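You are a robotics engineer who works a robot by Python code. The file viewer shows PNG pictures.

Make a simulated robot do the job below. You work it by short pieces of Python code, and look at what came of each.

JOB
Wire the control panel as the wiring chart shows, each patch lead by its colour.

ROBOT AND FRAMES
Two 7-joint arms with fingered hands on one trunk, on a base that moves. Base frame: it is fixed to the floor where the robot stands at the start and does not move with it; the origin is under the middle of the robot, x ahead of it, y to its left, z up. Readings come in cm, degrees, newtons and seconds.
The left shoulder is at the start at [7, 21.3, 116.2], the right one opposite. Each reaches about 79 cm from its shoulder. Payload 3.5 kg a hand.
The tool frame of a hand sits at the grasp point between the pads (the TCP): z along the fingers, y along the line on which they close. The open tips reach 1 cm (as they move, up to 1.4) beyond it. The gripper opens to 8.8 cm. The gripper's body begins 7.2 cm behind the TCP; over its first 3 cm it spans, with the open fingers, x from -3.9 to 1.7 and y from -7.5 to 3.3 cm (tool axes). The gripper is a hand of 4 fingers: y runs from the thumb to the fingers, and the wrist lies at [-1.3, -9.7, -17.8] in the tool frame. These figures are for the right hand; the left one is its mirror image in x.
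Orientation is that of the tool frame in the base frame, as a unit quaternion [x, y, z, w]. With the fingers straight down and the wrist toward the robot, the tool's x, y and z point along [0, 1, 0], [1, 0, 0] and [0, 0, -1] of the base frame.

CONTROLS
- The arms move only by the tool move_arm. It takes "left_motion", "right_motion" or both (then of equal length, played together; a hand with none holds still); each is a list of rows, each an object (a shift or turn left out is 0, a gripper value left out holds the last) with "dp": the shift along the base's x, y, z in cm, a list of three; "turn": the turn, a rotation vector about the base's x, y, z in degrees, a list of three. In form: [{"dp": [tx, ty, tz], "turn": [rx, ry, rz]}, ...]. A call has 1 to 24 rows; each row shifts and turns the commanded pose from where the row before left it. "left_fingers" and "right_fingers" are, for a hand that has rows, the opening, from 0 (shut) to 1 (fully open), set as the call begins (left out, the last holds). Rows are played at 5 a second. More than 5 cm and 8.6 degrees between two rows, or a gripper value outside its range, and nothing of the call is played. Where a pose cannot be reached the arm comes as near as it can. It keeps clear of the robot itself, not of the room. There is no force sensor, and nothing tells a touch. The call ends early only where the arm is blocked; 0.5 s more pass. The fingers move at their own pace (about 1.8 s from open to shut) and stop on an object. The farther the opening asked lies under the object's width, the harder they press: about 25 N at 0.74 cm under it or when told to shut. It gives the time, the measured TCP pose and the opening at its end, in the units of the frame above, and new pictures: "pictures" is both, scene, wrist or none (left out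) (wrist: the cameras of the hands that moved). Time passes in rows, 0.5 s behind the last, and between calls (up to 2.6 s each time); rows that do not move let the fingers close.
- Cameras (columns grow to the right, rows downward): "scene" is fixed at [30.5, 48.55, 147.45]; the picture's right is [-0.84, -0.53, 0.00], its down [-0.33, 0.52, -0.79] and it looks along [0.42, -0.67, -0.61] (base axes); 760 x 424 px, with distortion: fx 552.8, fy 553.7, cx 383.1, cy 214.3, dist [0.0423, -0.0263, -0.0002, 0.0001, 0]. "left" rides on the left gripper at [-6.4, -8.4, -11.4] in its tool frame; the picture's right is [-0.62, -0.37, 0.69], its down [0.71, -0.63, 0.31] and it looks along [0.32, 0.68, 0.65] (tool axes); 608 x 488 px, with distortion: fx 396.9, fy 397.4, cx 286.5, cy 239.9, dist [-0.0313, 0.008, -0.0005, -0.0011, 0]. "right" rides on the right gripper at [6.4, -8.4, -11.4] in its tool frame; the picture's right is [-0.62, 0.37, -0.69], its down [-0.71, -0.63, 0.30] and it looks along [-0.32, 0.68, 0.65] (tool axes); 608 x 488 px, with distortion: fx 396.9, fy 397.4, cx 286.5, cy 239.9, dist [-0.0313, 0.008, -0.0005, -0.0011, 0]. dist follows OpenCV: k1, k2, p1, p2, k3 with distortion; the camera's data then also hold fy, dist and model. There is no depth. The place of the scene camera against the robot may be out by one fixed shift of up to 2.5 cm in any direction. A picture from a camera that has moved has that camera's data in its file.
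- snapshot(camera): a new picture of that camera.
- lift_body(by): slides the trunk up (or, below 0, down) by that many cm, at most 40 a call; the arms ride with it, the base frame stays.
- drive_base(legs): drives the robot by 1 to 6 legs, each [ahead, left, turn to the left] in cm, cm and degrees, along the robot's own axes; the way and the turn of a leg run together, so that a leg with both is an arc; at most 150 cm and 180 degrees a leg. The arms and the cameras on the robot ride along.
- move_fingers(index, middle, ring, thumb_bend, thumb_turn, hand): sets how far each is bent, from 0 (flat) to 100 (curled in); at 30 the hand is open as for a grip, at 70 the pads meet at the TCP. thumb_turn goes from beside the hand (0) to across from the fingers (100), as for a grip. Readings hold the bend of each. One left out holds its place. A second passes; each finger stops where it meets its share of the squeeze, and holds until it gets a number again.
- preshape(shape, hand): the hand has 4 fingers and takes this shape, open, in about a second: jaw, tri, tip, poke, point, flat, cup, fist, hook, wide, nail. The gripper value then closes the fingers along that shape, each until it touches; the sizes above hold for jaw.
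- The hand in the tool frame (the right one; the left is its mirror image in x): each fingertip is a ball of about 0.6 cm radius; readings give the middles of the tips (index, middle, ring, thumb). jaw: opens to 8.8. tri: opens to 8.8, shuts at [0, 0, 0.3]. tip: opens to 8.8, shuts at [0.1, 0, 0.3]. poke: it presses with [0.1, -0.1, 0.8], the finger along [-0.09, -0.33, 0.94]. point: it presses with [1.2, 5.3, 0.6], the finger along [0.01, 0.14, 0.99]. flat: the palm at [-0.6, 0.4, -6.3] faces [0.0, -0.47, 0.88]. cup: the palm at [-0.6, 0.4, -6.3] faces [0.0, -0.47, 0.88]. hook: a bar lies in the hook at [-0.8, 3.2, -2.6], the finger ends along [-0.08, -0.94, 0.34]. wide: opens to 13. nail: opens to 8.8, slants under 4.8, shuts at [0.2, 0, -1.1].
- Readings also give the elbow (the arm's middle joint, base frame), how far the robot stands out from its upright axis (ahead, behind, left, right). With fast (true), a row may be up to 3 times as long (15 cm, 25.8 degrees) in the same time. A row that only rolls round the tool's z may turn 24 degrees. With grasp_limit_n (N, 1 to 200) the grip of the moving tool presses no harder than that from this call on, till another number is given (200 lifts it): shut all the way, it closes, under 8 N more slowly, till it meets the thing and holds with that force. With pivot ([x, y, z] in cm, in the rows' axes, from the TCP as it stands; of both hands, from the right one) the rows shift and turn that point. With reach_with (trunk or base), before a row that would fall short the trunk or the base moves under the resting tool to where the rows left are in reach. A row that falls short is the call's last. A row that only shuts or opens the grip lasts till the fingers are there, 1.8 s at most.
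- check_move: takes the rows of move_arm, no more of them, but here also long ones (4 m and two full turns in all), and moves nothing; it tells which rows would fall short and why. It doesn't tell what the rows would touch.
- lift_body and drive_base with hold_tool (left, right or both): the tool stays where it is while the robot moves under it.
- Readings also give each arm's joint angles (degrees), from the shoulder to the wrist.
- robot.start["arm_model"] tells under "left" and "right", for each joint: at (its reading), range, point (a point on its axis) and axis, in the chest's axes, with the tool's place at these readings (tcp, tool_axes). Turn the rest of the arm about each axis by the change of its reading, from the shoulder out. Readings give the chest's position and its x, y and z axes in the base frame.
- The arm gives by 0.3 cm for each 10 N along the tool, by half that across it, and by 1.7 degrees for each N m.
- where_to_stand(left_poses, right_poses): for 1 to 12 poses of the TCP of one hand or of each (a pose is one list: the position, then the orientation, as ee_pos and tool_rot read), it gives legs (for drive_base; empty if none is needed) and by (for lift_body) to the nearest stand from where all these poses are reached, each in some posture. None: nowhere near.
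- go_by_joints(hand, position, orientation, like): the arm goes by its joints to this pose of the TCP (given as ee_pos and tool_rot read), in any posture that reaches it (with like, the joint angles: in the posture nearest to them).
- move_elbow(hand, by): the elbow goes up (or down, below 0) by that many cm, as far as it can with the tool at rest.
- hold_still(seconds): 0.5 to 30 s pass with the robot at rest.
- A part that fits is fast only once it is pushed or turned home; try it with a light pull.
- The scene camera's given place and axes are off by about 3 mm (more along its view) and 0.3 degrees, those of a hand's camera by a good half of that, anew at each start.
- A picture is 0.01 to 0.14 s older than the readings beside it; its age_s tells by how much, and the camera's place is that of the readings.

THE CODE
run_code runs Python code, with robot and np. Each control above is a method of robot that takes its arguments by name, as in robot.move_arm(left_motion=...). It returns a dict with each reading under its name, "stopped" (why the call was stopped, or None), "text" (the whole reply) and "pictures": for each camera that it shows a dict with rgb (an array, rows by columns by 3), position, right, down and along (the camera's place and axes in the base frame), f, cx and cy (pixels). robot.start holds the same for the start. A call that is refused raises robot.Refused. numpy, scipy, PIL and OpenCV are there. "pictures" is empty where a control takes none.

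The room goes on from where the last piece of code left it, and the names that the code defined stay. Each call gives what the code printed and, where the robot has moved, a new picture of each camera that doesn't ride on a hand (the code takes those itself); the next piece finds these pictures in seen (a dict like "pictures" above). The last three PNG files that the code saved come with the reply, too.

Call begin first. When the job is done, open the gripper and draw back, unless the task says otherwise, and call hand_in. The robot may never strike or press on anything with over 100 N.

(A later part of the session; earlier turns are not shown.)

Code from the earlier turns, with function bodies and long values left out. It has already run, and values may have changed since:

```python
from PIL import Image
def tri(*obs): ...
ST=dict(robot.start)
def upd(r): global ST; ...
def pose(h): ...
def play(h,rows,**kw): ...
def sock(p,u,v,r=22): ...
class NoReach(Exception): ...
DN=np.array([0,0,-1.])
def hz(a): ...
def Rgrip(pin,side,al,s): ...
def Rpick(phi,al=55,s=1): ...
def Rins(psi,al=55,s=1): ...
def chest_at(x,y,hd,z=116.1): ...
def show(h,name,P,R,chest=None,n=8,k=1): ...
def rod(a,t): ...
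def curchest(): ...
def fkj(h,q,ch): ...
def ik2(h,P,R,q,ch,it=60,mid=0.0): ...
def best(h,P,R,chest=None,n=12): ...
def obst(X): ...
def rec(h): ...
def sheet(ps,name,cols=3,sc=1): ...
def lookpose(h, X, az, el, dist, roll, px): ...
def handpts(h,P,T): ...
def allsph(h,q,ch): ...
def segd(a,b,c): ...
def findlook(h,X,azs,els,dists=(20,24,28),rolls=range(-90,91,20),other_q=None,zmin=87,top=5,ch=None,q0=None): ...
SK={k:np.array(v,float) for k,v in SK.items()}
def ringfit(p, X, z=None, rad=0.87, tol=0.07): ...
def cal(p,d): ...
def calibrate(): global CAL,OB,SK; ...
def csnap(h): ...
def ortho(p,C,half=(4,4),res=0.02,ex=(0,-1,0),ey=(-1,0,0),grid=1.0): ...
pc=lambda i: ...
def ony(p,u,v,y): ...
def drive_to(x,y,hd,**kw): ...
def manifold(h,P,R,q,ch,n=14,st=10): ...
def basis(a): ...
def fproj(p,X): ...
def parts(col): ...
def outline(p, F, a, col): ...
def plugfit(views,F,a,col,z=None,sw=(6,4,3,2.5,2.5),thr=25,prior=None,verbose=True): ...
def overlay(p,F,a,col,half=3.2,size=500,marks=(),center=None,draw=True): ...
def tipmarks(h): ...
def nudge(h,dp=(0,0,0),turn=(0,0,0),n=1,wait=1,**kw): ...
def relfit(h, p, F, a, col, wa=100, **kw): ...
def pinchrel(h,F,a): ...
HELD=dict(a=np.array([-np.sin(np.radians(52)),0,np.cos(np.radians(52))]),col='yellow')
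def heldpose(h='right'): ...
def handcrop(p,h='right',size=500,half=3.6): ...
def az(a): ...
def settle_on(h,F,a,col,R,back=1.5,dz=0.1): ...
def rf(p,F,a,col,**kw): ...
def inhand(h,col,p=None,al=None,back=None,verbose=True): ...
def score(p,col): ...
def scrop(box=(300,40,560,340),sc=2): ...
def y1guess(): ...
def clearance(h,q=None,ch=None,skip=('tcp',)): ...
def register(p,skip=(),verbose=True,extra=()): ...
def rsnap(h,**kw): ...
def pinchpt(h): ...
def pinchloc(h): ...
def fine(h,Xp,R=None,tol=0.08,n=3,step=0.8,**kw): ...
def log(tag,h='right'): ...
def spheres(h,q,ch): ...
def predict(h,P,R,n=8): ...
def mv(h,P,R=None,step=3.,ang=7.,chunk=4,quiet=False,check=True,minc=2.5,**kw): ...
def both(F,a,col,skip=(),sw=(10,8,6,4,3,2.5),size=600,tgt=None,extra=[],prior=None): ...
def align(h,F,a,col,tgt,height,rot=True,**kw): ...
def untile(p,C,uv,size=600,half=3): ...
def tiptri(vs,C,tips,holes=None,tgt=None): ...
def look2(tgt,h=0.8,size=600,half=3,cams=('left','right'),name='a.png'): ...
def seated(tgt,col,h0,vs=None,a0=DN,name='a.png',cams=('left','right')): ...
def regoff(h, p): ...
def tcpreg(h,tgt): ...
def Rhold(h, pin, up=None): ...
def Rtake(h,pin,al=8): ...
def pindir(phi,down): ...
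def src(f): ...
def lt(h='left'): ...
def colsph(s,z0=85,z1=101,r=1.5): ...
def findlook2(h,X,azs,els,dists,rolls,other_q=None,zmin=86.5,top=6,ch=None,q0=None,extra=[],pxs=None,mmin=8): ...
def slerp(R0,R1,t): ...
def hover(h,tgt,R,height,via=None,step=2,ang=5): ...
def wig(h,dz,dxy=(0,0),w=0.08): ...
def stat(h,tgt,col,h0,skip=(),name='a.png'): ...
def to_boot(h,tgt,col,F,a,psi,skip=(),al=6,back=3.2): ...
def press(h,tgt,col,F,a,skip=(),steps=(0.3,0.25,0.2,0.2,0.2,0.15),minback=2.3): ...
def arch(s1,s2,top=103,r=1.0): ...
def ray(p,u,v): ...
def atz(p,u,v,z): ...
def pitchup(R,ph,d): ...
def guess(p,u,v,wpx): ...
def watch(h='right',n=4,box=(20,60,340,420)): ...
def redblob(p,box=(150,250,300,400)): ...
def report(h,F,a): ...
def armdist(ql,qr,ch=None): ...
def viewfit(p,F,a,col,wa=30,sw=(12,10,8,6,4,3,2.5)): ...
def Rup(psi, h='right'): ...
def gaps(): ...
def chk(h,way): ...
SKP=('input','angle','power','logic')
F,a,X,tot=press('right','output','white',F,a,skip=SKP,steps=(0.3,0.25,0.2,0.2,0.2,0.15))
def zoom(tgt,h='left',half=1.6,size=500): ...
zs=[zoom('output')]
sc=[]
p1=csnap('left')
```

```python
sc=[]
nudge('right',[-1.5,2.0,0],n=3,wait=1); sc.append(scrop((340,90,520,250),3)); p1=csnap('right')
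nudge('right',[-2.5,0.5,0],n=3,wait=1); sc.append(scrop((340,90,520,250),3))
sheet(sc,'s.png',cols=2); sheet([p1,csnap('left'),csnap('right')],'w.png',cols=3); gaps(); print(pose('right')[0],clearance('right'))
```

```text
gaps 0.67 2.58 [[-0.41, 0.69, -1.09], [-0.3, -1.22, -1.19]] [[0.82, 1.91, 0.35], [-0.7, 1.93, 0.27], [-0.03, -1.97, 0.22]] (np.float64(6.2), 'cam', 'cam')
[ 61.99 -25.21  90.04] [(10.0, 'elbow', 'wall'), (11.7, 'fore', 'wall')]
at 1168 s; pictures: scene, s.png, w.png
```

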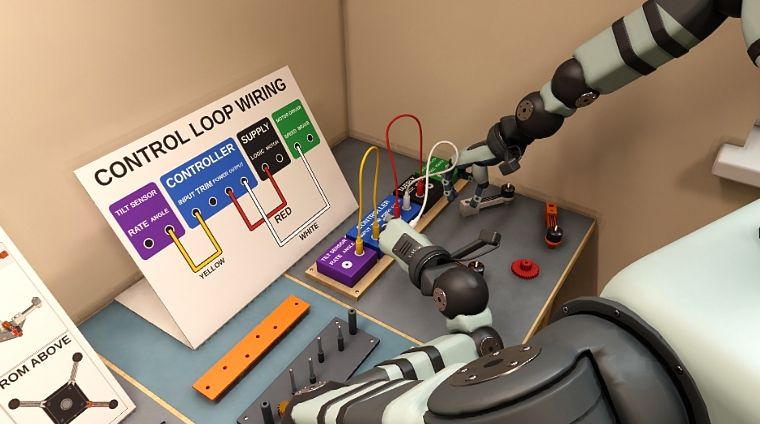

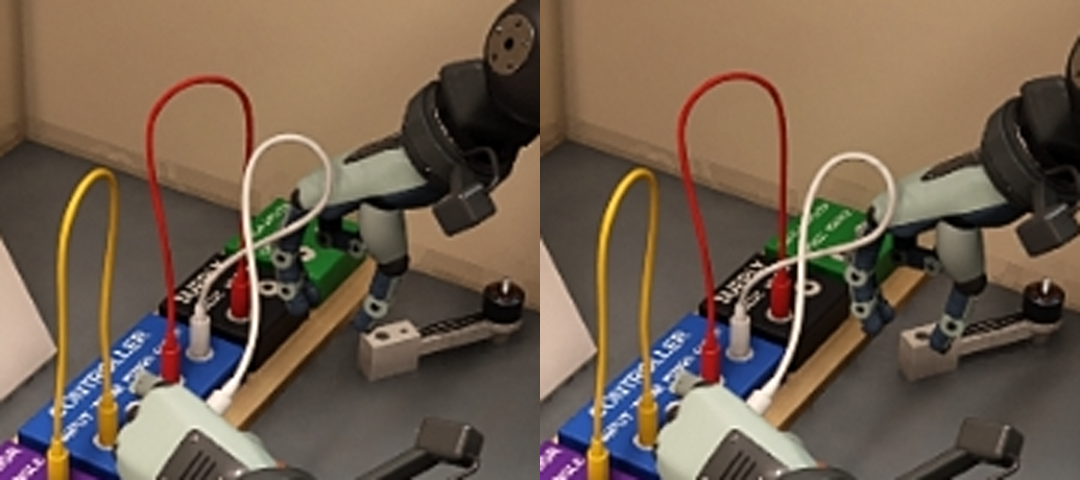

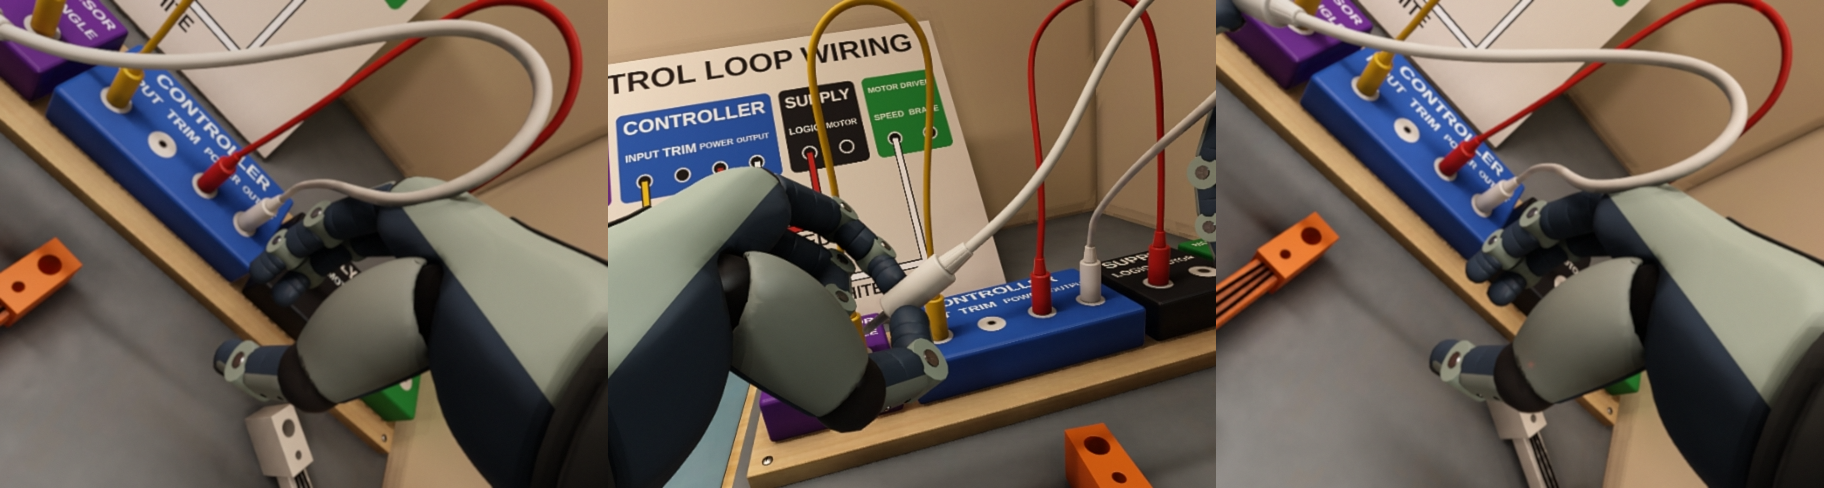

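```python
X=np.array([64,-19.5,96.5]); Rl=Rins(-82,90,1)
try:
    mv('right',[61,-31,96],Rins(80,12,-1),step=2)
    mv('left',[64.5,-12,95],step=1.2,minc=4); gaps()
    mv('left',[64.3,-15,96.5],slerp(pose('left')[1],Rl,0.5),step=1.2,ang=4,minc=4); gaps()
    mv('left',X-Rl.apply(pinchloc('left')),Rl,step=1.2,ang=4,minc=4); gaps()
except NoReach as e: print('NR',e)
sheet([csnap('left'),csnap('right')],'w.png',cols=2)
```

```text
right [ 60.93 -30.95  95.88] err [-0.07  0.05 -0.12] 0.3 q [133.  30.  20.  97.   6.  -9. -32.] elb [ 27. -32. 132.] gap 2.58 [(6.7, 'j5', 'wall'), (7.6, 'wrist', 'wall')]
left [ 64.57 -11.94  94.8 ] err [ 0.07  0.06 -0.2 ] 0.0 q [  33.    9.  105.  111.  -84.   48. -151.] elb [50. 23. 92.] gap 0.61 [(4.2, 'elbow', 'table'), (7.4, 'fore', 'table')]
   gaps 0.61 2.58 [[-0.31, 0.73, -1.03], [-0.06, -1.22, -1.22]] [[0.82, 1.91, 0.35], [-0.7, 1.93, 0.27], [-0.03, -1.97, 0.22]] (np.float64(12.4), 'cam', 'cam')
NR clearance [(3.4, 'elbow', 'table'), (7.0, 'fore', 'table')]
at 1175 s; pictures: scene, w.png
```

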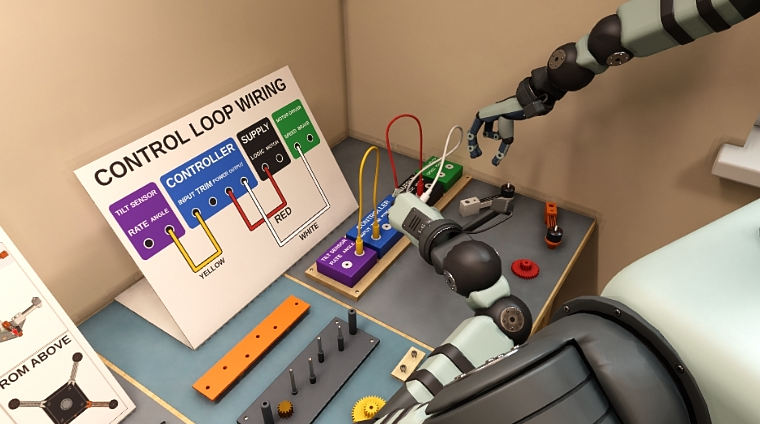

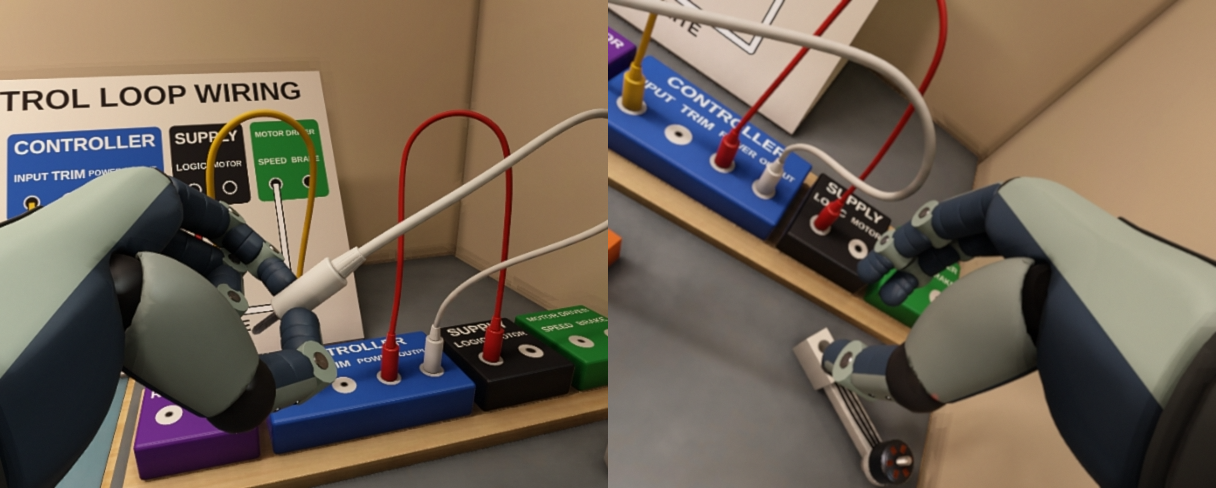

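```python
print(ST['trunk travel left (down, up)'],ST['chest position'],ST['left_joint angles'],ST['left_elbow'])
r=upd(robot.lift_body(by=6)); print(r.get('stopped'),ST['chest position'],pose('left')[0],pose('right')[0],clearance('left'),clearance('right')); gaps()
X=np.array([64,-19.5,101.]); 
try:
    mv('left',[64.3,-16,101.5],slerp(pose('left')[1],Rl,0.5),step=1.2,ang=4,minc=5); gaps()
    mv('left',X-Rl.apply(pinchloc('left')),Rl,step=1.2,ang=4,minc=5); gaps()
except NoReach as e: print('NR',e)
sheet([csnap('left'),csnap('right')],'w.png',cols=2)
```

```text
[-72.0, 12.0] [18.17, 12.3, 115.55] [29.9, 9.8, 108.6, 111.7, -75.8, 46.9, -141.4] [48.73, 23.31, 90.63]
None [18.2, 12.36, 121.68] [ 64.4  -13.   101.22] [ 61.03 -30.91 101.92] [(9.5, 'elbow', 'table'), (13.0, 'fore', 'table')] [(6.7, 'j5', 'wall'), (7.5, 'elbow', 'wall')]
   gaps 0.61 2.58 [[-0.31, 0.73, -1.03], [-0.06, -1.22, -1.22]] [[0.82, 1.91, 0.35], [-0.7, 1.93, 0.27], [-0.03, -1.97, 0.22]] (np.float64(12.3), 'cam', 'cam')
left [ 64.13 -15.91 101.54] err [-0.17  0.09  0.04] 0.2 q [  28.   14.  111.  108.  -56.   41. -104.] elb [49. 25. 96.] gap 0.61 [(9.4, 'elbow', 'table'), (11.9, 'fore', 'table')]
   gaps 0.61 2.58 [[-0.31, 0.73, -1.03], [-0.06, -1.22, -1.22]] [[0.82, 1.91, 0.35], [-0.7, 1.93, 0.27], [-0.03, -1.97, 0.22]] (np.float64(12.5), 'cam', 'cam')
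left [ 64.39 -20.57 100.88] err [-0.01  0.01  0.06] 0.6 q [ 29.   9. 114.  94. -44.  27. -74.] elb [48. 24. 96.] gap 0.61 [(9.2, 'elbow', 'table'), (10.4, 'fore', 'table')]
   gaps 0.61 2.58 [[-0.31, 0.73, -1.03], [-0.06, -1.22, -1.22]] [[0.82, 1.91, 0.35], [-0.7, 1.93, 0.27], [-0.03, -1.97, 0.22]] (np.float64(11.8), 'cam', 'cam')
at 1181 s; pictures: scene, w.png
```

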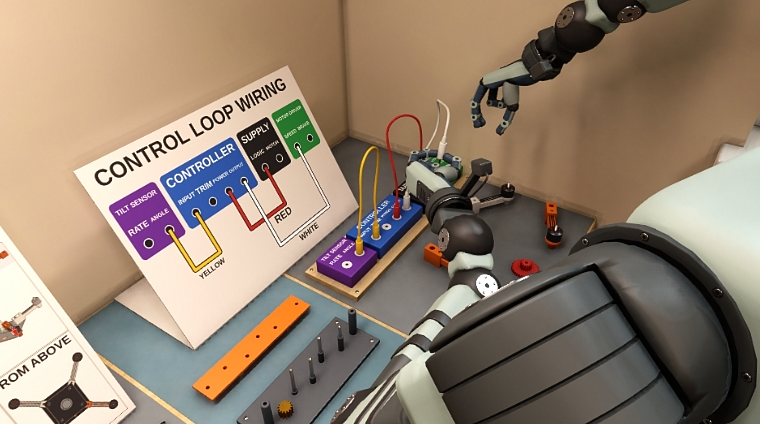

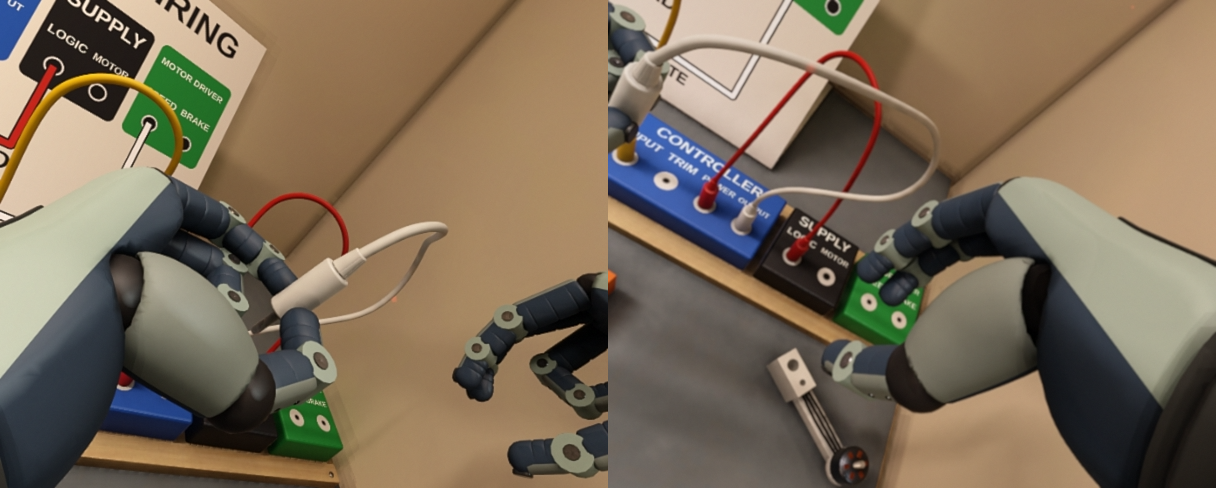

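```python
X=np.array([62,-25,101.]); Rl=Rins(-72,90,1)
show('left','p',X-Rl.apply(pinchloc('left')),Rl)
try:
    mv('right',[60,-33,103],Rins(80,12,-1),step=2)
    mv('left',X-Rl.apply(pinchloc('left')),Rl,step=1.2,ang=4,minc=5); gaps()
except NoReach as e: print('NR',e)
sheet([csnap('left'),csnap('right')],'w.png',cols=2); Image.fromarray(scrop((370,60,550,230),4)).save('s.png')
```

```text
p margin 15 [ 47.  -6.  86.  71. -69.  43. -63.] elbow [ 50.  14. 102.] wrist [ 48. -12. 100.]
right [ 60.02 -33.12 102.84] err [ 0.02 -0.12 -0.16] 0.2 q [134.  34.  19.  96.   7. -12. -36.] elb [ 25. -32. 137.] gap 2.58 [(4.7, 'j5', 'wall'), (5.3, 'wrist', 'wall')]
left [ 62.54 -26.03 100.98] err [ 0.03 -0.06  0.23] 0.4 q [ 38.  -7. 100.  74. -64.  32. -74.] elb [47. 14. 99.] gap 0.68 [(9.9, 'j5', 'table'), (11.6, 'fore', 'table')]
   gaps 0.68 2.58 [[-0.3, 0.72, -1.1], [-0.21, -1.13, -1.18]] [[0.82, 1.91, 0.35], [-0.7, 1.93, 0.27], [-0.03, -1.97, 0.22]] (np.float64(8.1), 'cam', 'cam')
at 1186 s; pictures: scene, w.png, s.png
```

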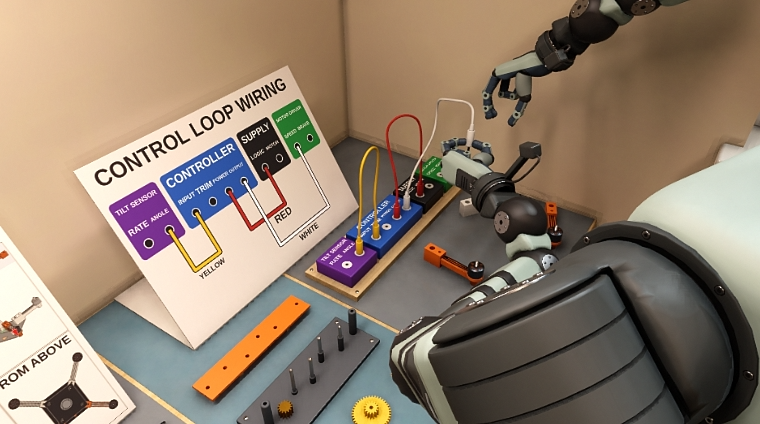

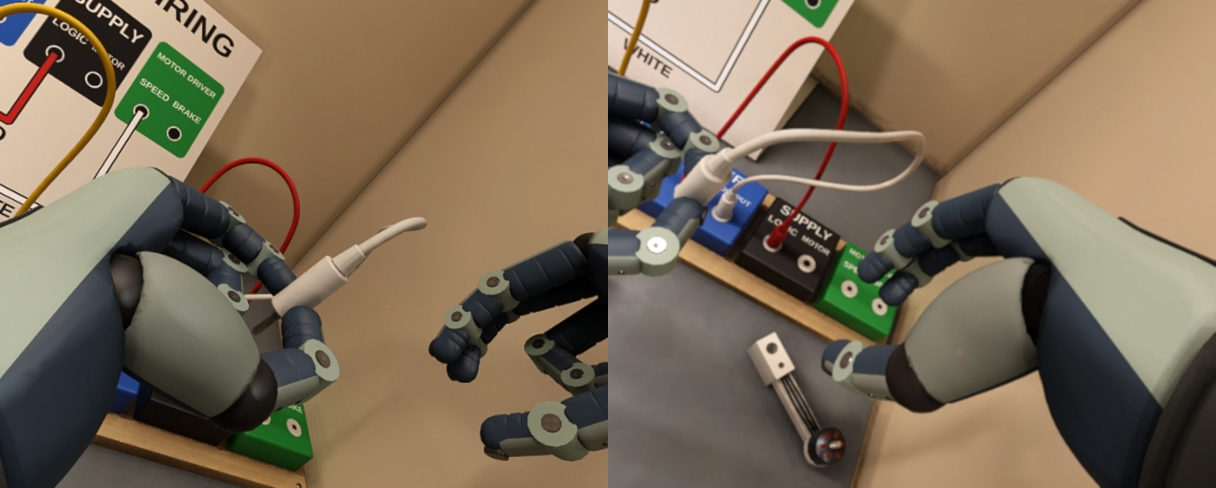

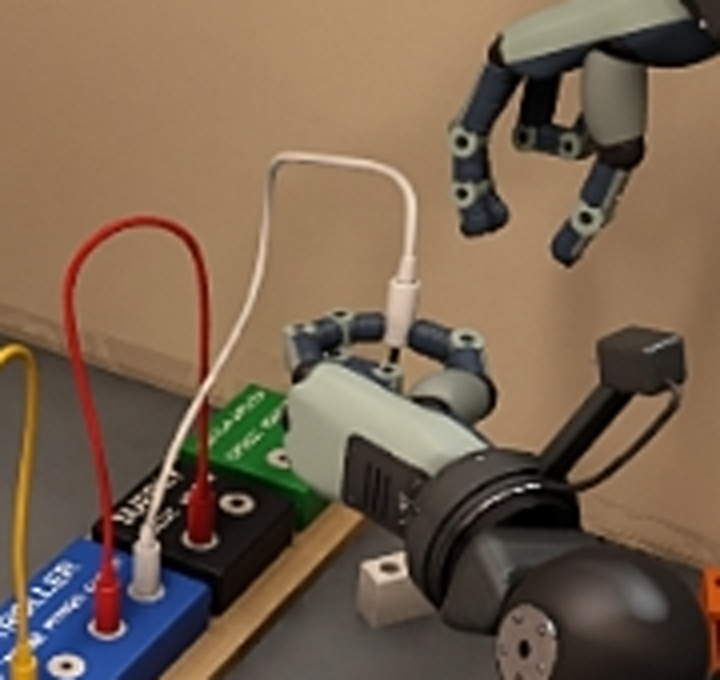

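```python
im=inhand('left','white',al=90,back=0.55)
F,a=heldpose('left'); print(F,a)
RT=Rins(50,11,-1); G=F-2.0*a
q=best('right',G,RT,n=3)[0][1]; print(q.round(0),armdist(np.array(ST['left_joint angles']),q),clearance('right',q))
try:
    play('right',[{}],fingers=0.36)
    mv('right',G-RT.apply(pinchloc('right'))-hz(50)*5+[0,0,1.2],RT,step=1.5,ang=5); gaps()
except NoReach as e: print('NR',e)
pl=csnap('left');pr=csnap('right')
F1,a1=viewfit(pl,F,a,'white'); F2,a2=viewfit(pr,F,a,'white'); print(F1,a1,F2,a2)
sheet([overlay(p,FF,aa,'white',size=700,half=5,marks=lt('right')+tipmarks('left'),center=FF-2*aa) for p,FF,aa in ((pl,F1,a1),(pr,F2,a2))],'a.png',cols=2)
```

```text
in hand: alpha 72 yaw 4 back 1.04 off 0.28 gap 0.68
[ 62.3  -25.52 100.33] [ 0.17 -0.27 -0.95]
[126.  25.  45. 106.  45.  13.   4.] [(np.float64(3.7), 'cam', 'cuff'), (np.float64(5.3), 'cam', 'cam')] [(9.4, 'elbow', 'wall'), (14.6, 'fore', 'wall')]
right [ 58.82 -28.9  103.69] err [ 0.03  0.07 -0.02] 0.4 q [140.  23.  25. 112.  29.   9.   4.] elb [ 27. -28. 141.] gap 3.03 [(11.1, 'elbow', 'wall'), (12.6, 'palm', 'wall')]
   gaps 0.68 3.03 [[-0.3, 0.72, -1.1], [-0.21, -1.13, -1.18]] [[0.89, 2.04, 0.44], [-0.66, 2.21, 0.28], [-0.05, -2.33, 0.22]] (np.float64(5.1), 'cam', 'cam')
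[ 62.28 -25.68 100.47] [ 0.1  -0.25 -0.96] [ 62.08 -25.22 100.14] [ 0.06  0.13 -0.99]
at 1190 s; pictures: scene, a.png
```

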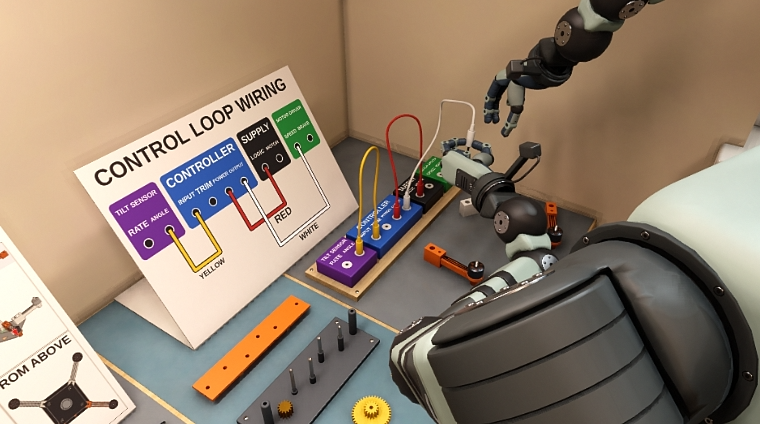

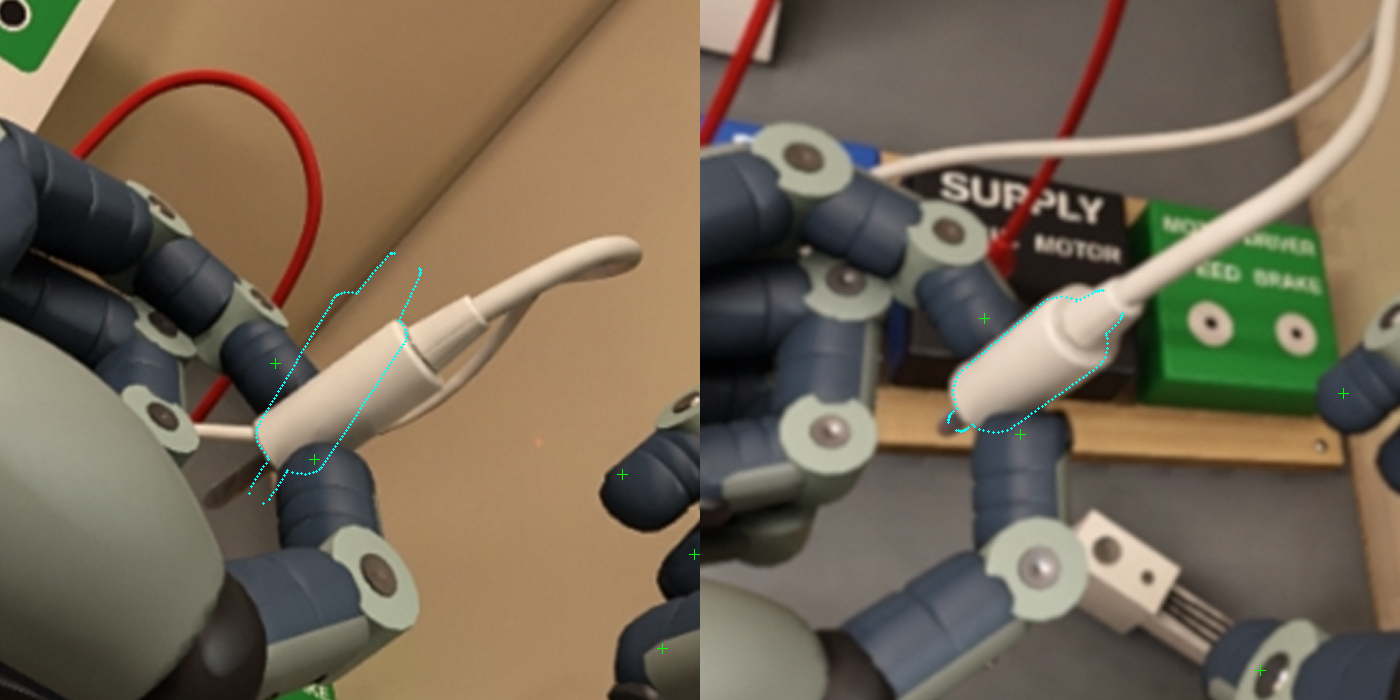

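```python
C1=F1-2*a1;C2=F2-2*a2
def t2(u1,u2): return tri((pl,*untile(pl,C1,u1,700,5)),(pr,*untile(pr,C2,u2,700,5)))
Bt,e1=t2((478,309),(428,297)); Sh,e2=t2((417,355),(380,323)); Tp,e3=t2((216,494),(246,429))
print(Bt,e1,Sh,e2,Tp,e3,np.linalg.norm(Tp-Bt))
a=(Tp-Bt)/np.linalg.norm(Tp-Bt); F=(Tp-1.2*a+Sh+2.6*a+Bt+3.6*a)/3; print(F,a); report('left',F,a)
sheet([overlay(p,F,a,'white',size=600,half=3.5) for p in (pl,pr)],'a.png',cols=2)
```

```text
[ 61.82 -25.96 104.06] [0.11 0.11] [ 61.91 -25.75 102.98] [0.16 0.16] [ 61.71 -24.82  99.5 ] [0.12 0.12] 4.699060190812927
[ 61.77 -25.1  100.56] [-0.02  0.24 -0.97]
alpha 104 yaw 3 back 0.62 axis at pinch (tool) [-0.21 -0.41 -1.02] tips [[-0.3, 0.72, -1.1], [0.69, -0.19, -4.83], [-0.21, -1.13, -1.18]] gap 0.68
at 1190 s; pictures: a.png
```

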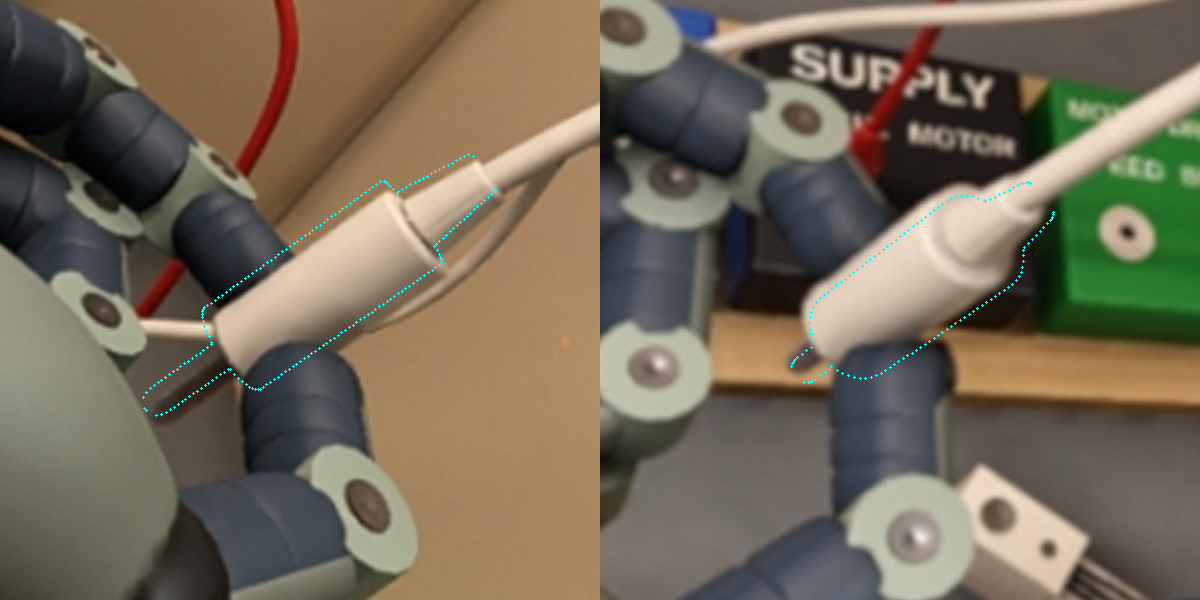

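```python
sd=hz(50)-(hz(50)@a)*a; sd/=np.linalg.norm(sd)
RT=Rgrip(a,sd,10,-1)
Fm,am=F.copy(),a.copy()
G=F-2.0*a
fine('right',G-sd*2.3-0.6*a,RT,n=2,step=0.8); gaps()
pl=csnap('left');pr=csnap('right')
F2,a2=viewfit(pr,Fm,am,'white',wa=60,sw=(6,5,4,3,2.5)); print(F2,a2)
Cc=Fm-2*am
sheet([overlay(p,FF,aa,'white',size=700,half=4,marks=lt('right')+tipmarks('left'),center=Cc) for p,FF,aa in ((pl,Fm,am),(pr,F2,a2))],'a.png',cols=2)
```

```text
pinch [ 60.32 -27.43 102.82] err [-0.01 -0.    0.12] 0.5 gap 3.03 (9.4, 'elbow', 'wall')
  pinch [ 60.28 -27.37 102.76] err [-0.04  0.06  0.07] 0.3 gap 3.03 (9.3, 'elbow', 'wall')
   gaps 0.68 3.03 [[-0.3, 0.72, -1.1], [-0.21, -1.13, -1.18]] [[0.89, 2.04, 0.44], [-0.66, 2.21, 0.28], [-0.05, -2.33, 0.22]] (np.float64(7.5), 'cam', 'cam')
[ 61.87 -24.97 100.56] [-0.01  0.23 -0.97]
at 1195 s; pictures: scene, a.png
```

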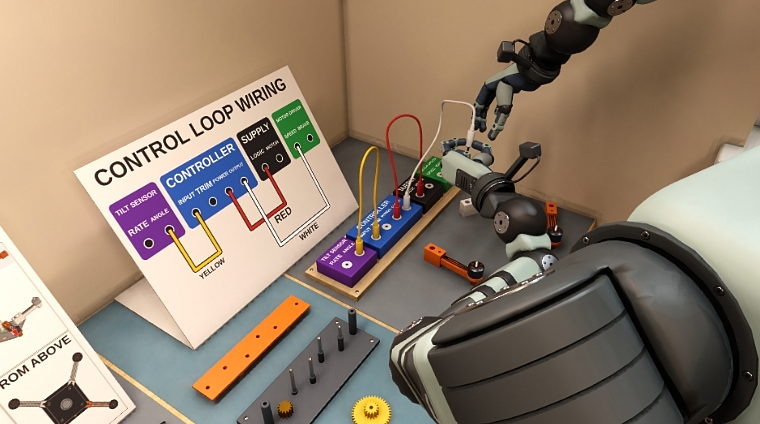

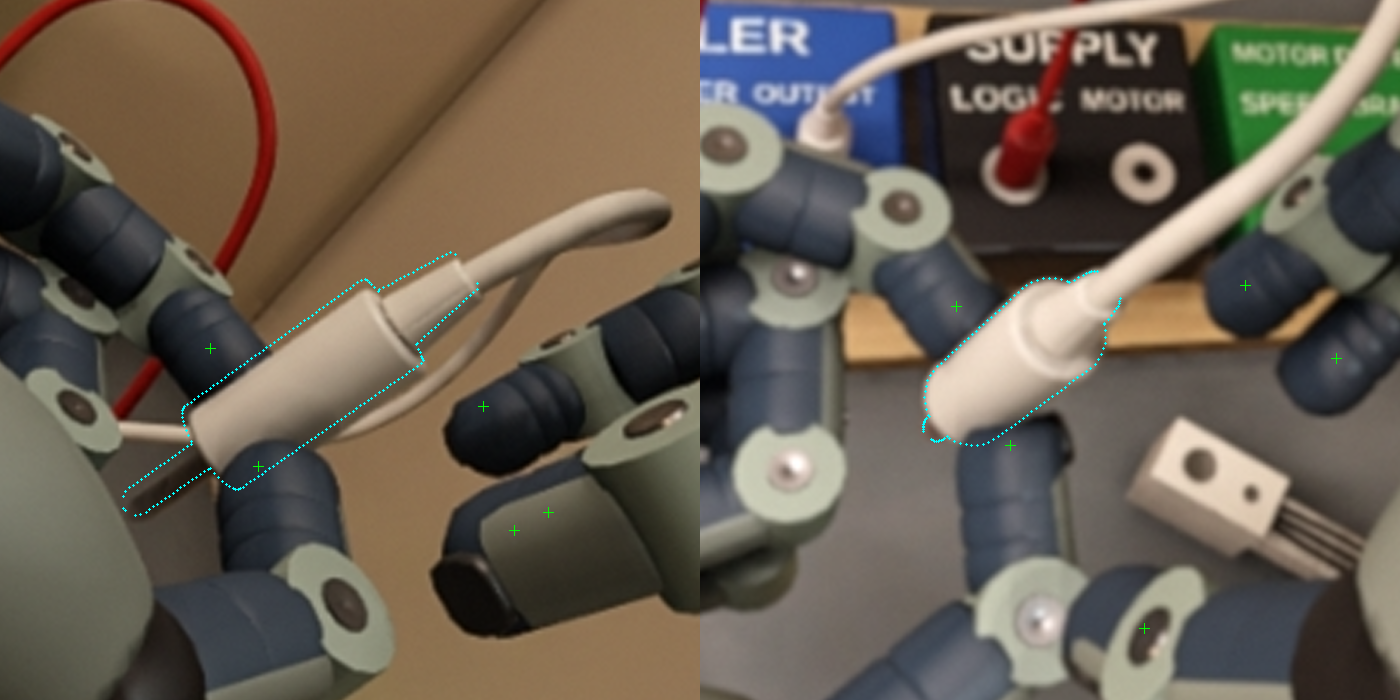

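```python
d=(F2-2.45*a2)-pinchpt('right'); print(d)
nudge('right',d,n=5,wait=2); gaps()
pl=csnap('left');pr=csnap('right')
F2,a2=viewfit(pr,F2,a2,'white',wa=30,sw=(6,5,4,3,2.5))
P,R=pose('right'); print(F2,a2,'plug@2.0 rel pinch',R.inv().apply(F2-2.0*a2-pinchpt('right')))
sheet([overlay(p,FF,aa,'white',size=700,half=4,marks=lt('right')+tipmarks('left'),center=Cc) for p,FF,aa in ((pl,Fm,am),(pr,F2,a2))],'a.png',cols=2)
```

```text
[1.62 1.83 0.18]
   gaps 0.68 3.03 [[-0.3, 0.72, -1.1], [-0.21, -1.13, -1.18]] [[0.89, 2.04, 0.44], [-0.66, 2.21, 0.28], [-0.05, -2.33, 0.22]] (np.float64(6.9), 'cam', 'cuff')
[ 61.94 -25.03 100.58] [-0.03  0.22 -0.98] plug@2.0 rel pinch [-0.    0.12  0.35]
at 1197 s; pictures: scene, a.png
```

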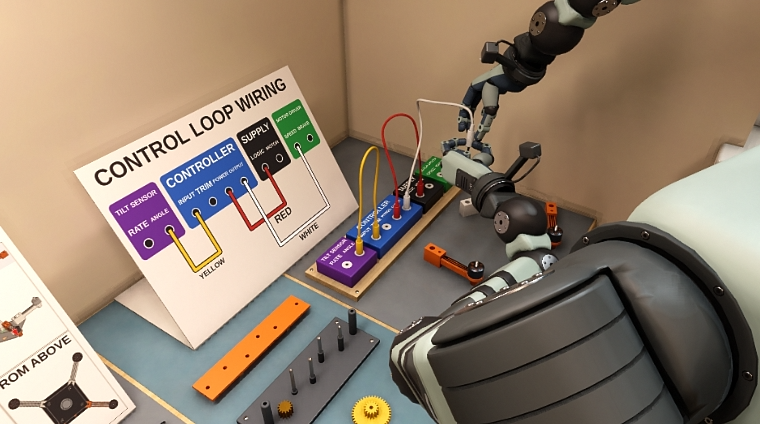

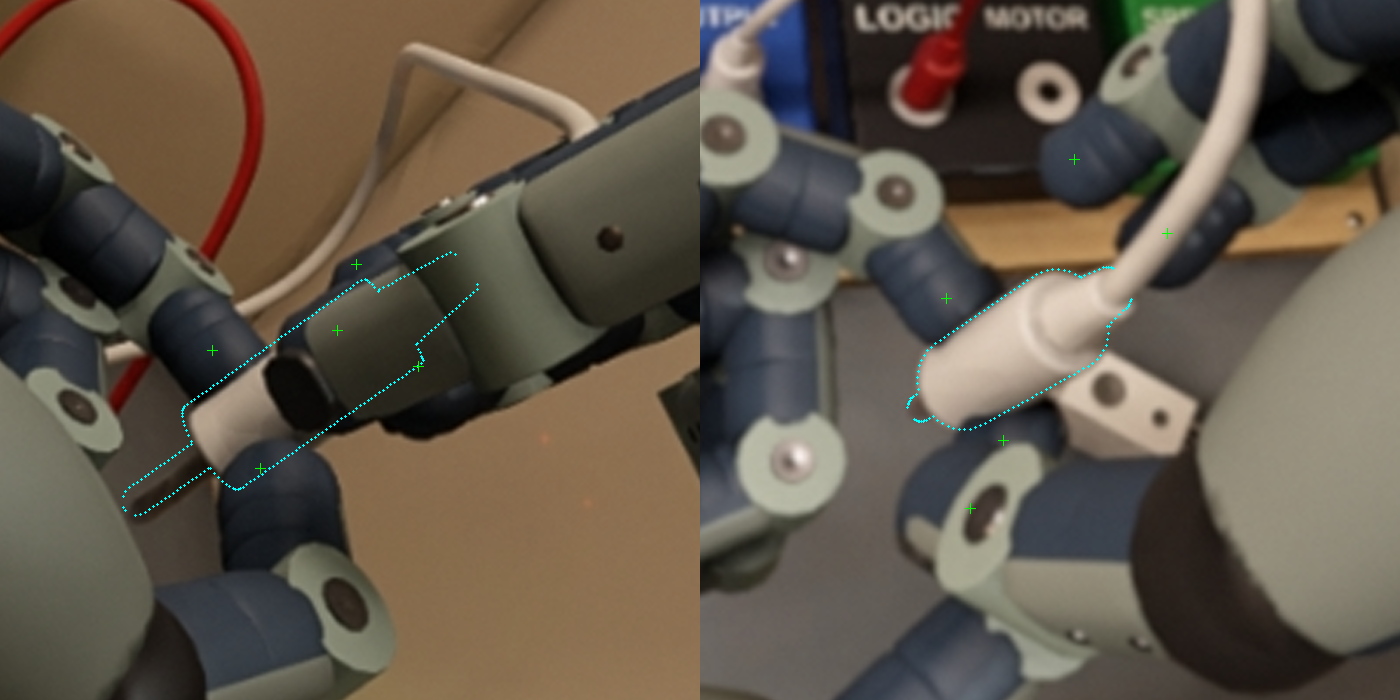

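```python
P,R=pose('right')
nudge('right',R.apply([0.04,0.08,0.35]),n=1,wait=1)
play('right',[{}]*7,fingers=0.0,grasp_limit_n=5); gaps()
pl=csnap('left');pr=csnap('right')
sheet([overlay(p,Fm,am,'white',size=600,half=3.5,center=Cc,draw=False) for p in (pl,pr)],'a.png',cols=2)
```

```text
gaps 0.68 0.31 [[-0.3, 0.72, -1.1], [-0.16, -1.21, -1.19]] [[0.78, 0.29, 0.3], [-0.71, 0.7, 0.25], [0.03, -1.07, 0.17]] (np.float64(6.7), 'cam', 'cuff')
at 1203 s; pictures: scene, a.png
```

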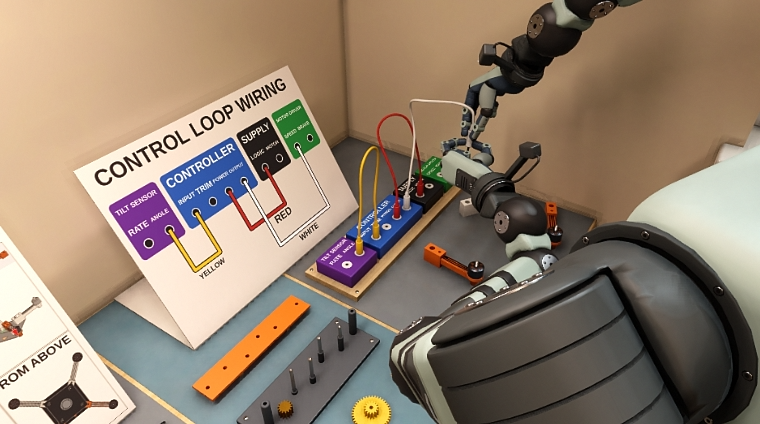

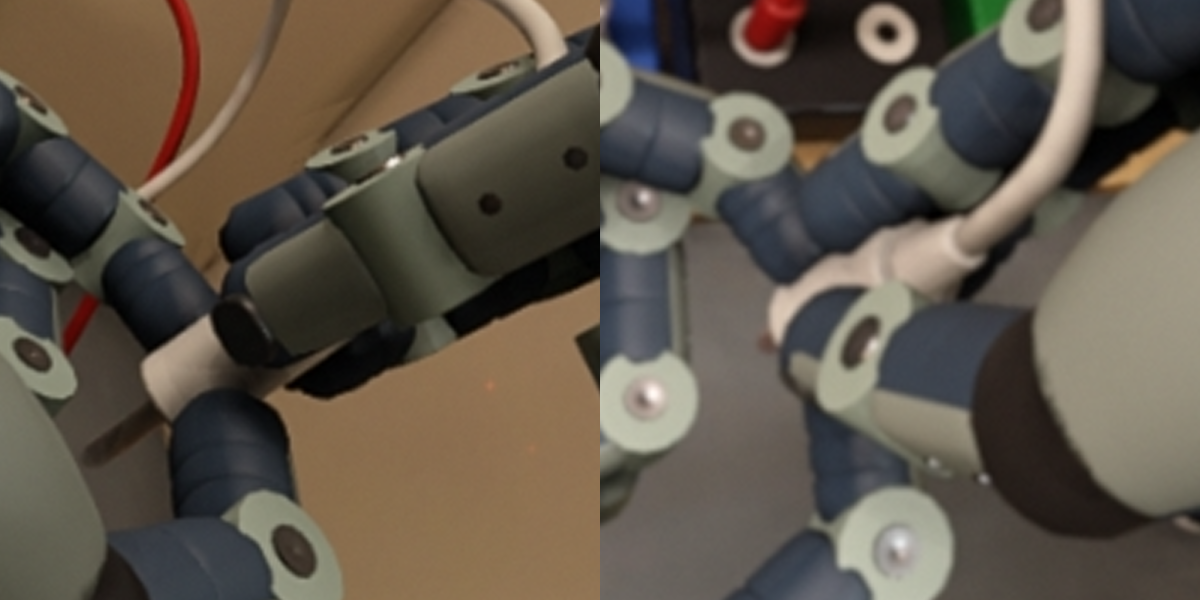

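```python
play('left',[{}]*5,fingers=0.3); gaps()
nudge('left',hz(108)*1.2+[0,0,-0.7],n=3,wait=0)
nudge('left',hz(108)*3.0+[0,0,0.0],n=3,wait=1); gaps()
pl=csnap('left');pr=csnap('right')
sheet([overlay(p,Fm,am,'white',size=600,half=3.5,center=Cc,draw=False) for p in (pl,pr)],'a.png',cols=2)
```

```text
gaps 2.7 0.31 [[-0.18, 1.88, -1.14], [-0.08, -1.99, -1.21]] [[0.79, 0.19, 0.32], [-0.68, 0.81, 0.45], [0.03, -1.07, 0.17]] (np.float64(6.8), 'cam', 'cuff')
   gaps 2.7 0.31 [[-0.18, 1.88, -1.14], [-0.08, -1.99, -1.21]] [[0.79, 0.19, 0.32], [-0.68, 0.81, 0.45], [0.03, -1.07, 0.17]] (np.float64(10.4), 'cam', 'cam')
at 1207 s; pictures: scene, a.png
```

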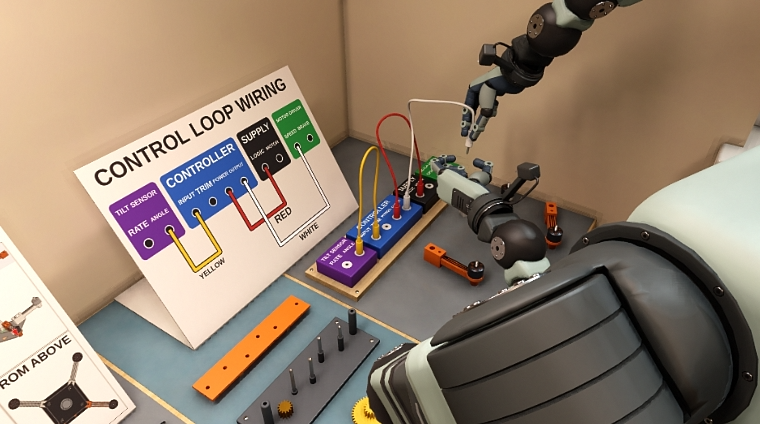

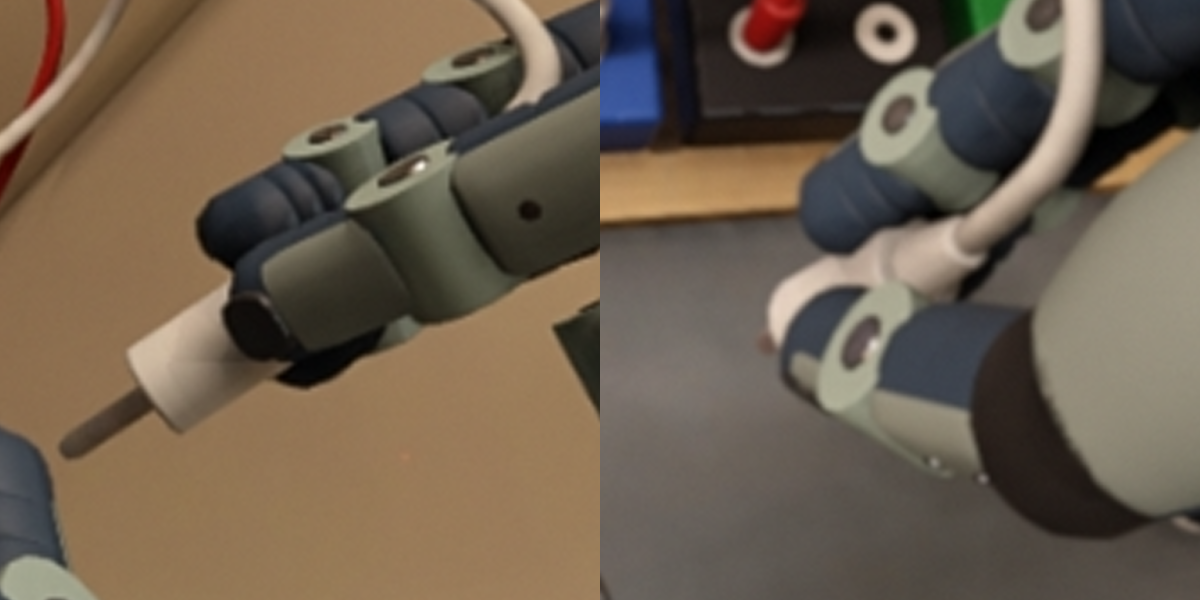

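```python
def t2(u1,u2,half=3.5): return tri((pl,*untile(pl,Cc,u1,600,half)),(pr,*untile(pr,Cc,u2,600,half)))
Tp,e=t2((75,447),(172,339)); print(Tp,e)
o,d=ray(pr,*untile(pr,Cc,(368,245),600,3.5)); ts=np.linspace(8,20,1200); pts=o+ts[:,None]*d; dd=np.abs(np.linalg.norm(pts-Tp,axis=1)-4.8); k=np.argmin(dd+1000*(pts[:,2]<Tp[2]+2)); Bt=pts[k]
a=(Tp-Bt)/np.linalg.norm(Tp-Bt); F=Tp-1.2*a; report('right',F,a)
P,R=pose('right'); HELD.update(F=R.inv().apply(F-P),a=R.inv().apply(a),col='white')
sheet([overlay(p,F,a,'white',size=500,half=3.5) for p in (pl,pr)],'a.png',cols=2)
try:
    mv('left',pose('left')[0]+hz(100)*5,step=2,minc=5)
except NoReach as e: print('NR',e)
r=upd(robot.move_elbow(hand='left',by=22)); print(r.get('stopped'),ST['left_elbow'],ST['left_joint angles'],clearance('left')); gaps()
for z in (121.7,116):
  for b in [(17.7,12.8,-26.8),(20,8,-27),(20,5,-25)]:
    ch=chest_at(*b,z); o=[]
    for psi in (25,35,45):
        rr=best('right',SK['speed']+[0,0,2.5],Rup(psi),ch,n=3)
        if rr: o.append((psi,round(rr[0][0]),clearance('right',rr[0][1],ch),rr[0][1].round(0)[3]))
    print(z,b,o)
```

```text
[ 62.08 -24.95  99.22] [0.08 0.08]
alpha 11 yaw 3 back 2.25 axis at pinch (tool) [-0.13  0.12  0.23] tips [[0.79, 0.19, 0.32], [-0.68, 0.81, 0.45], [0.03, -1.07, 0.17]] gap 0.31
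left [ 60.34 -17.08 100.21] err [ 0.26  0.17 -0.12] 0.0 q [ 28.   6.  99.  98. -72.  28. -88.] elb [47. 23. 96.] gap 2.7 [(8.7, 'elbow', 'table'), (9.6, 'fore', 'table')]
None [50.79, 20.61, 98.44] [38.9, 7.1, 84.8, 95.9, -83.3, 37.2, -81.9] [(8.6, 'j5', 'table'), (10.5, 'fore', 'table')]
   gaps 2.7 0.31 [[-0.18, 1.88, -1.14], [-0.08, -1.99, -1.21]] [[0.79, 0.19, 0.32], [-0.68, 0.81, 0.45], [0.03, -1.07, 0.17]] (np.float64(13.4), 'cam', 'cam')
121.7 (17.7, 12.8, -26.8) [(25, 19, [(4.1, 'palm', 'wall'), (6.6, 'palm', 'panel')], np.float64(28.0)), (35, 25, [(3.7, 'palm', 'wall'), (6.4, 'cuff', 'wall')], np.float64(31.0)), (45, 28, [(3.3, 'palm', 'wall'), (5.3, 'cuff', 'wall')], np.float64(32.0))]
121.7 (20, 8, -27) [(25, 27, [(4.1, 'palm', 'wall'), (6.6, 'palm', 'panel')], np.float64(50.0)), (35, 31, [(3.7, 'palm', 'wall'), (6.4, 'cuff', 'wall')], np.float64(55.0)), (45, 34, [(3.3, 'palm', 'wall'), (5.3, 'cuff', 'wall')], np.float64(56.0))]
121.7 (20, 5, -25) [(25, 28, [(4.1, 'palm', 'wall'), (6.6, 'palm', 'panel')], np.float64(58.0)), (35, 33, [(3.7, 'palm', 'wall'), (6.4, 'cuff', 'wall')], np.float64(62.0)), (45, 36, [(3.3, 'palm', 'wall'), (5.1, 'elbow', 'wall')], np.float64(64.0))]
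116 (17.7, 12.8, -26.8) [(25, 23, [(4.1, 'palm', 'wall'), (6.6, 'palm', 'panel')], np.float64(38.0)), (35, 28, [(3.7, 'palm', 'wall'), (6.4, 'cuff', 'wall')], np.float64(41.0)), (45, 32, [(3.3, 'palm', 'wall'), (5.3, 'cuff', 'wall')], np.float64(43.0))]
116 (20, 8, -27) [(25, 28, [(4.1, 'palm', 'wall'), (6.6, 'palm', 'panel')], np.float64(58.0)), (35, 33, [(3.7, 'palm', 'wall'), (6.4, 'cuff', 'wall')], np.float64(62.0)), (45, 36, [(3.3, 'palm', 'wall'), (5.3, 'cuff', 'wall')], np.float64(63.0))]
116 (20, 5, -25) [(25, 29, [(4.1, 'palm', 'wall'), (6.6, 'palm', 'panel')], np.float64(65.0)), (35, 34, [(3.7, 'palm', 'wall'), (6.3, 'elbow', 'wall')], np.float64(69.0)), (45, 38, [(3.3, 'palm', 'wall'), (4.6, 'elbow', 'wall')], np.float64(71.0))]
at 1209 s; pictures: scene, a.png
```

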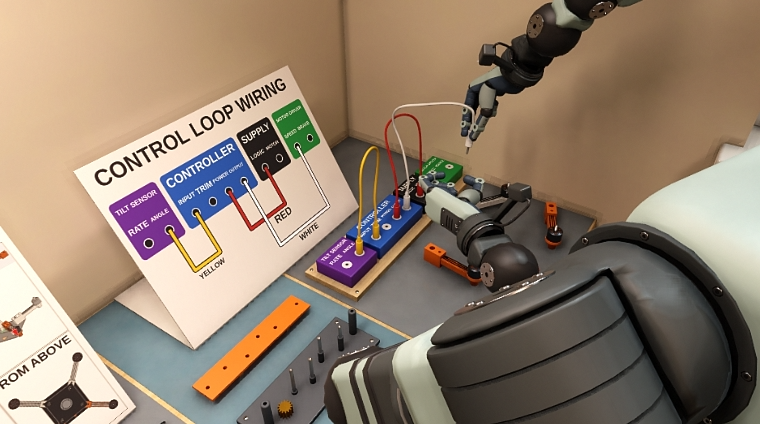

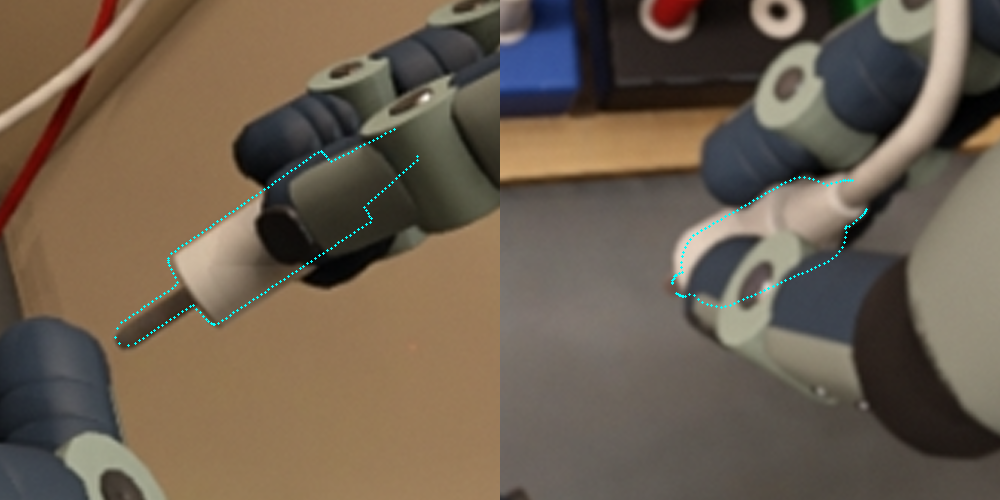

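```python
try:
    R0=pose('left')[1]; Rd=Rpick(-20,90,1)
    mv('left',[61,-6,104],slerp(R0,Rd,0.4),step=2,ang=6,minc=5); gaps()
    mv('left',[61,-2,105],Rd,step=2,ang=6,minc=5); gaps()
    r=upd(robot.move_elbow(hand='left',by=15)); print(ST['left_elbow'],ST['left_joint angles'],clearance('left'))
except NoReach as e: print('NR',e)
```

```text
left [ 60.98  -6.14 103.84] err [-0.02 -0.14 -0.16] 0.5 q [ 69.  58.  77. 126. -22.  19. -68.] elb [ 59.  42. 115.] gap 2.7 [(20.4, 'palm', 'panel'), (20.5, 'j5', 'table')]
   gaps 2.7 0.31 [[-0.18, 1.88, -1.14], [-0.08, -1.99, -1.21]] [[0.79, 0.19, 0.32], [-0.68, 0.81, 0.45], [0.03, -1.07, 0.17]] (np.float64(16.1), 'tcp', 'cam')
left [ 61.02  -1.96 105.11] err [0.02 0.04 0.11] 0.6 q [116.  41.  70. 109.  41. -24. -93.] elb [ 61.  34. 131.] gap 2.7 [(21.5, 'upper', 'scenecam'), (26.6, 'palm', 'panel')]
   gaps 2.7 0.32 [[-0.18, 1.88, -1.14], [-0.08, -1.99, -1.21]] [[0.79, 0.19, 0.32], [-0.68, 0.81, 0.45], [0.03, -1.07, 0.17]] (np.float64(13.4), 'palm', 'cam')
[52.48, 22.87, 143.51] [144.6, 7.8, 8.8, 110.3, -28.5, -26.0, -66.9] [(19.2, 'upper', 'scenecam'), (23.1, 'elbow', 'scenecam')]
at 1220 s; pictures: scene
```

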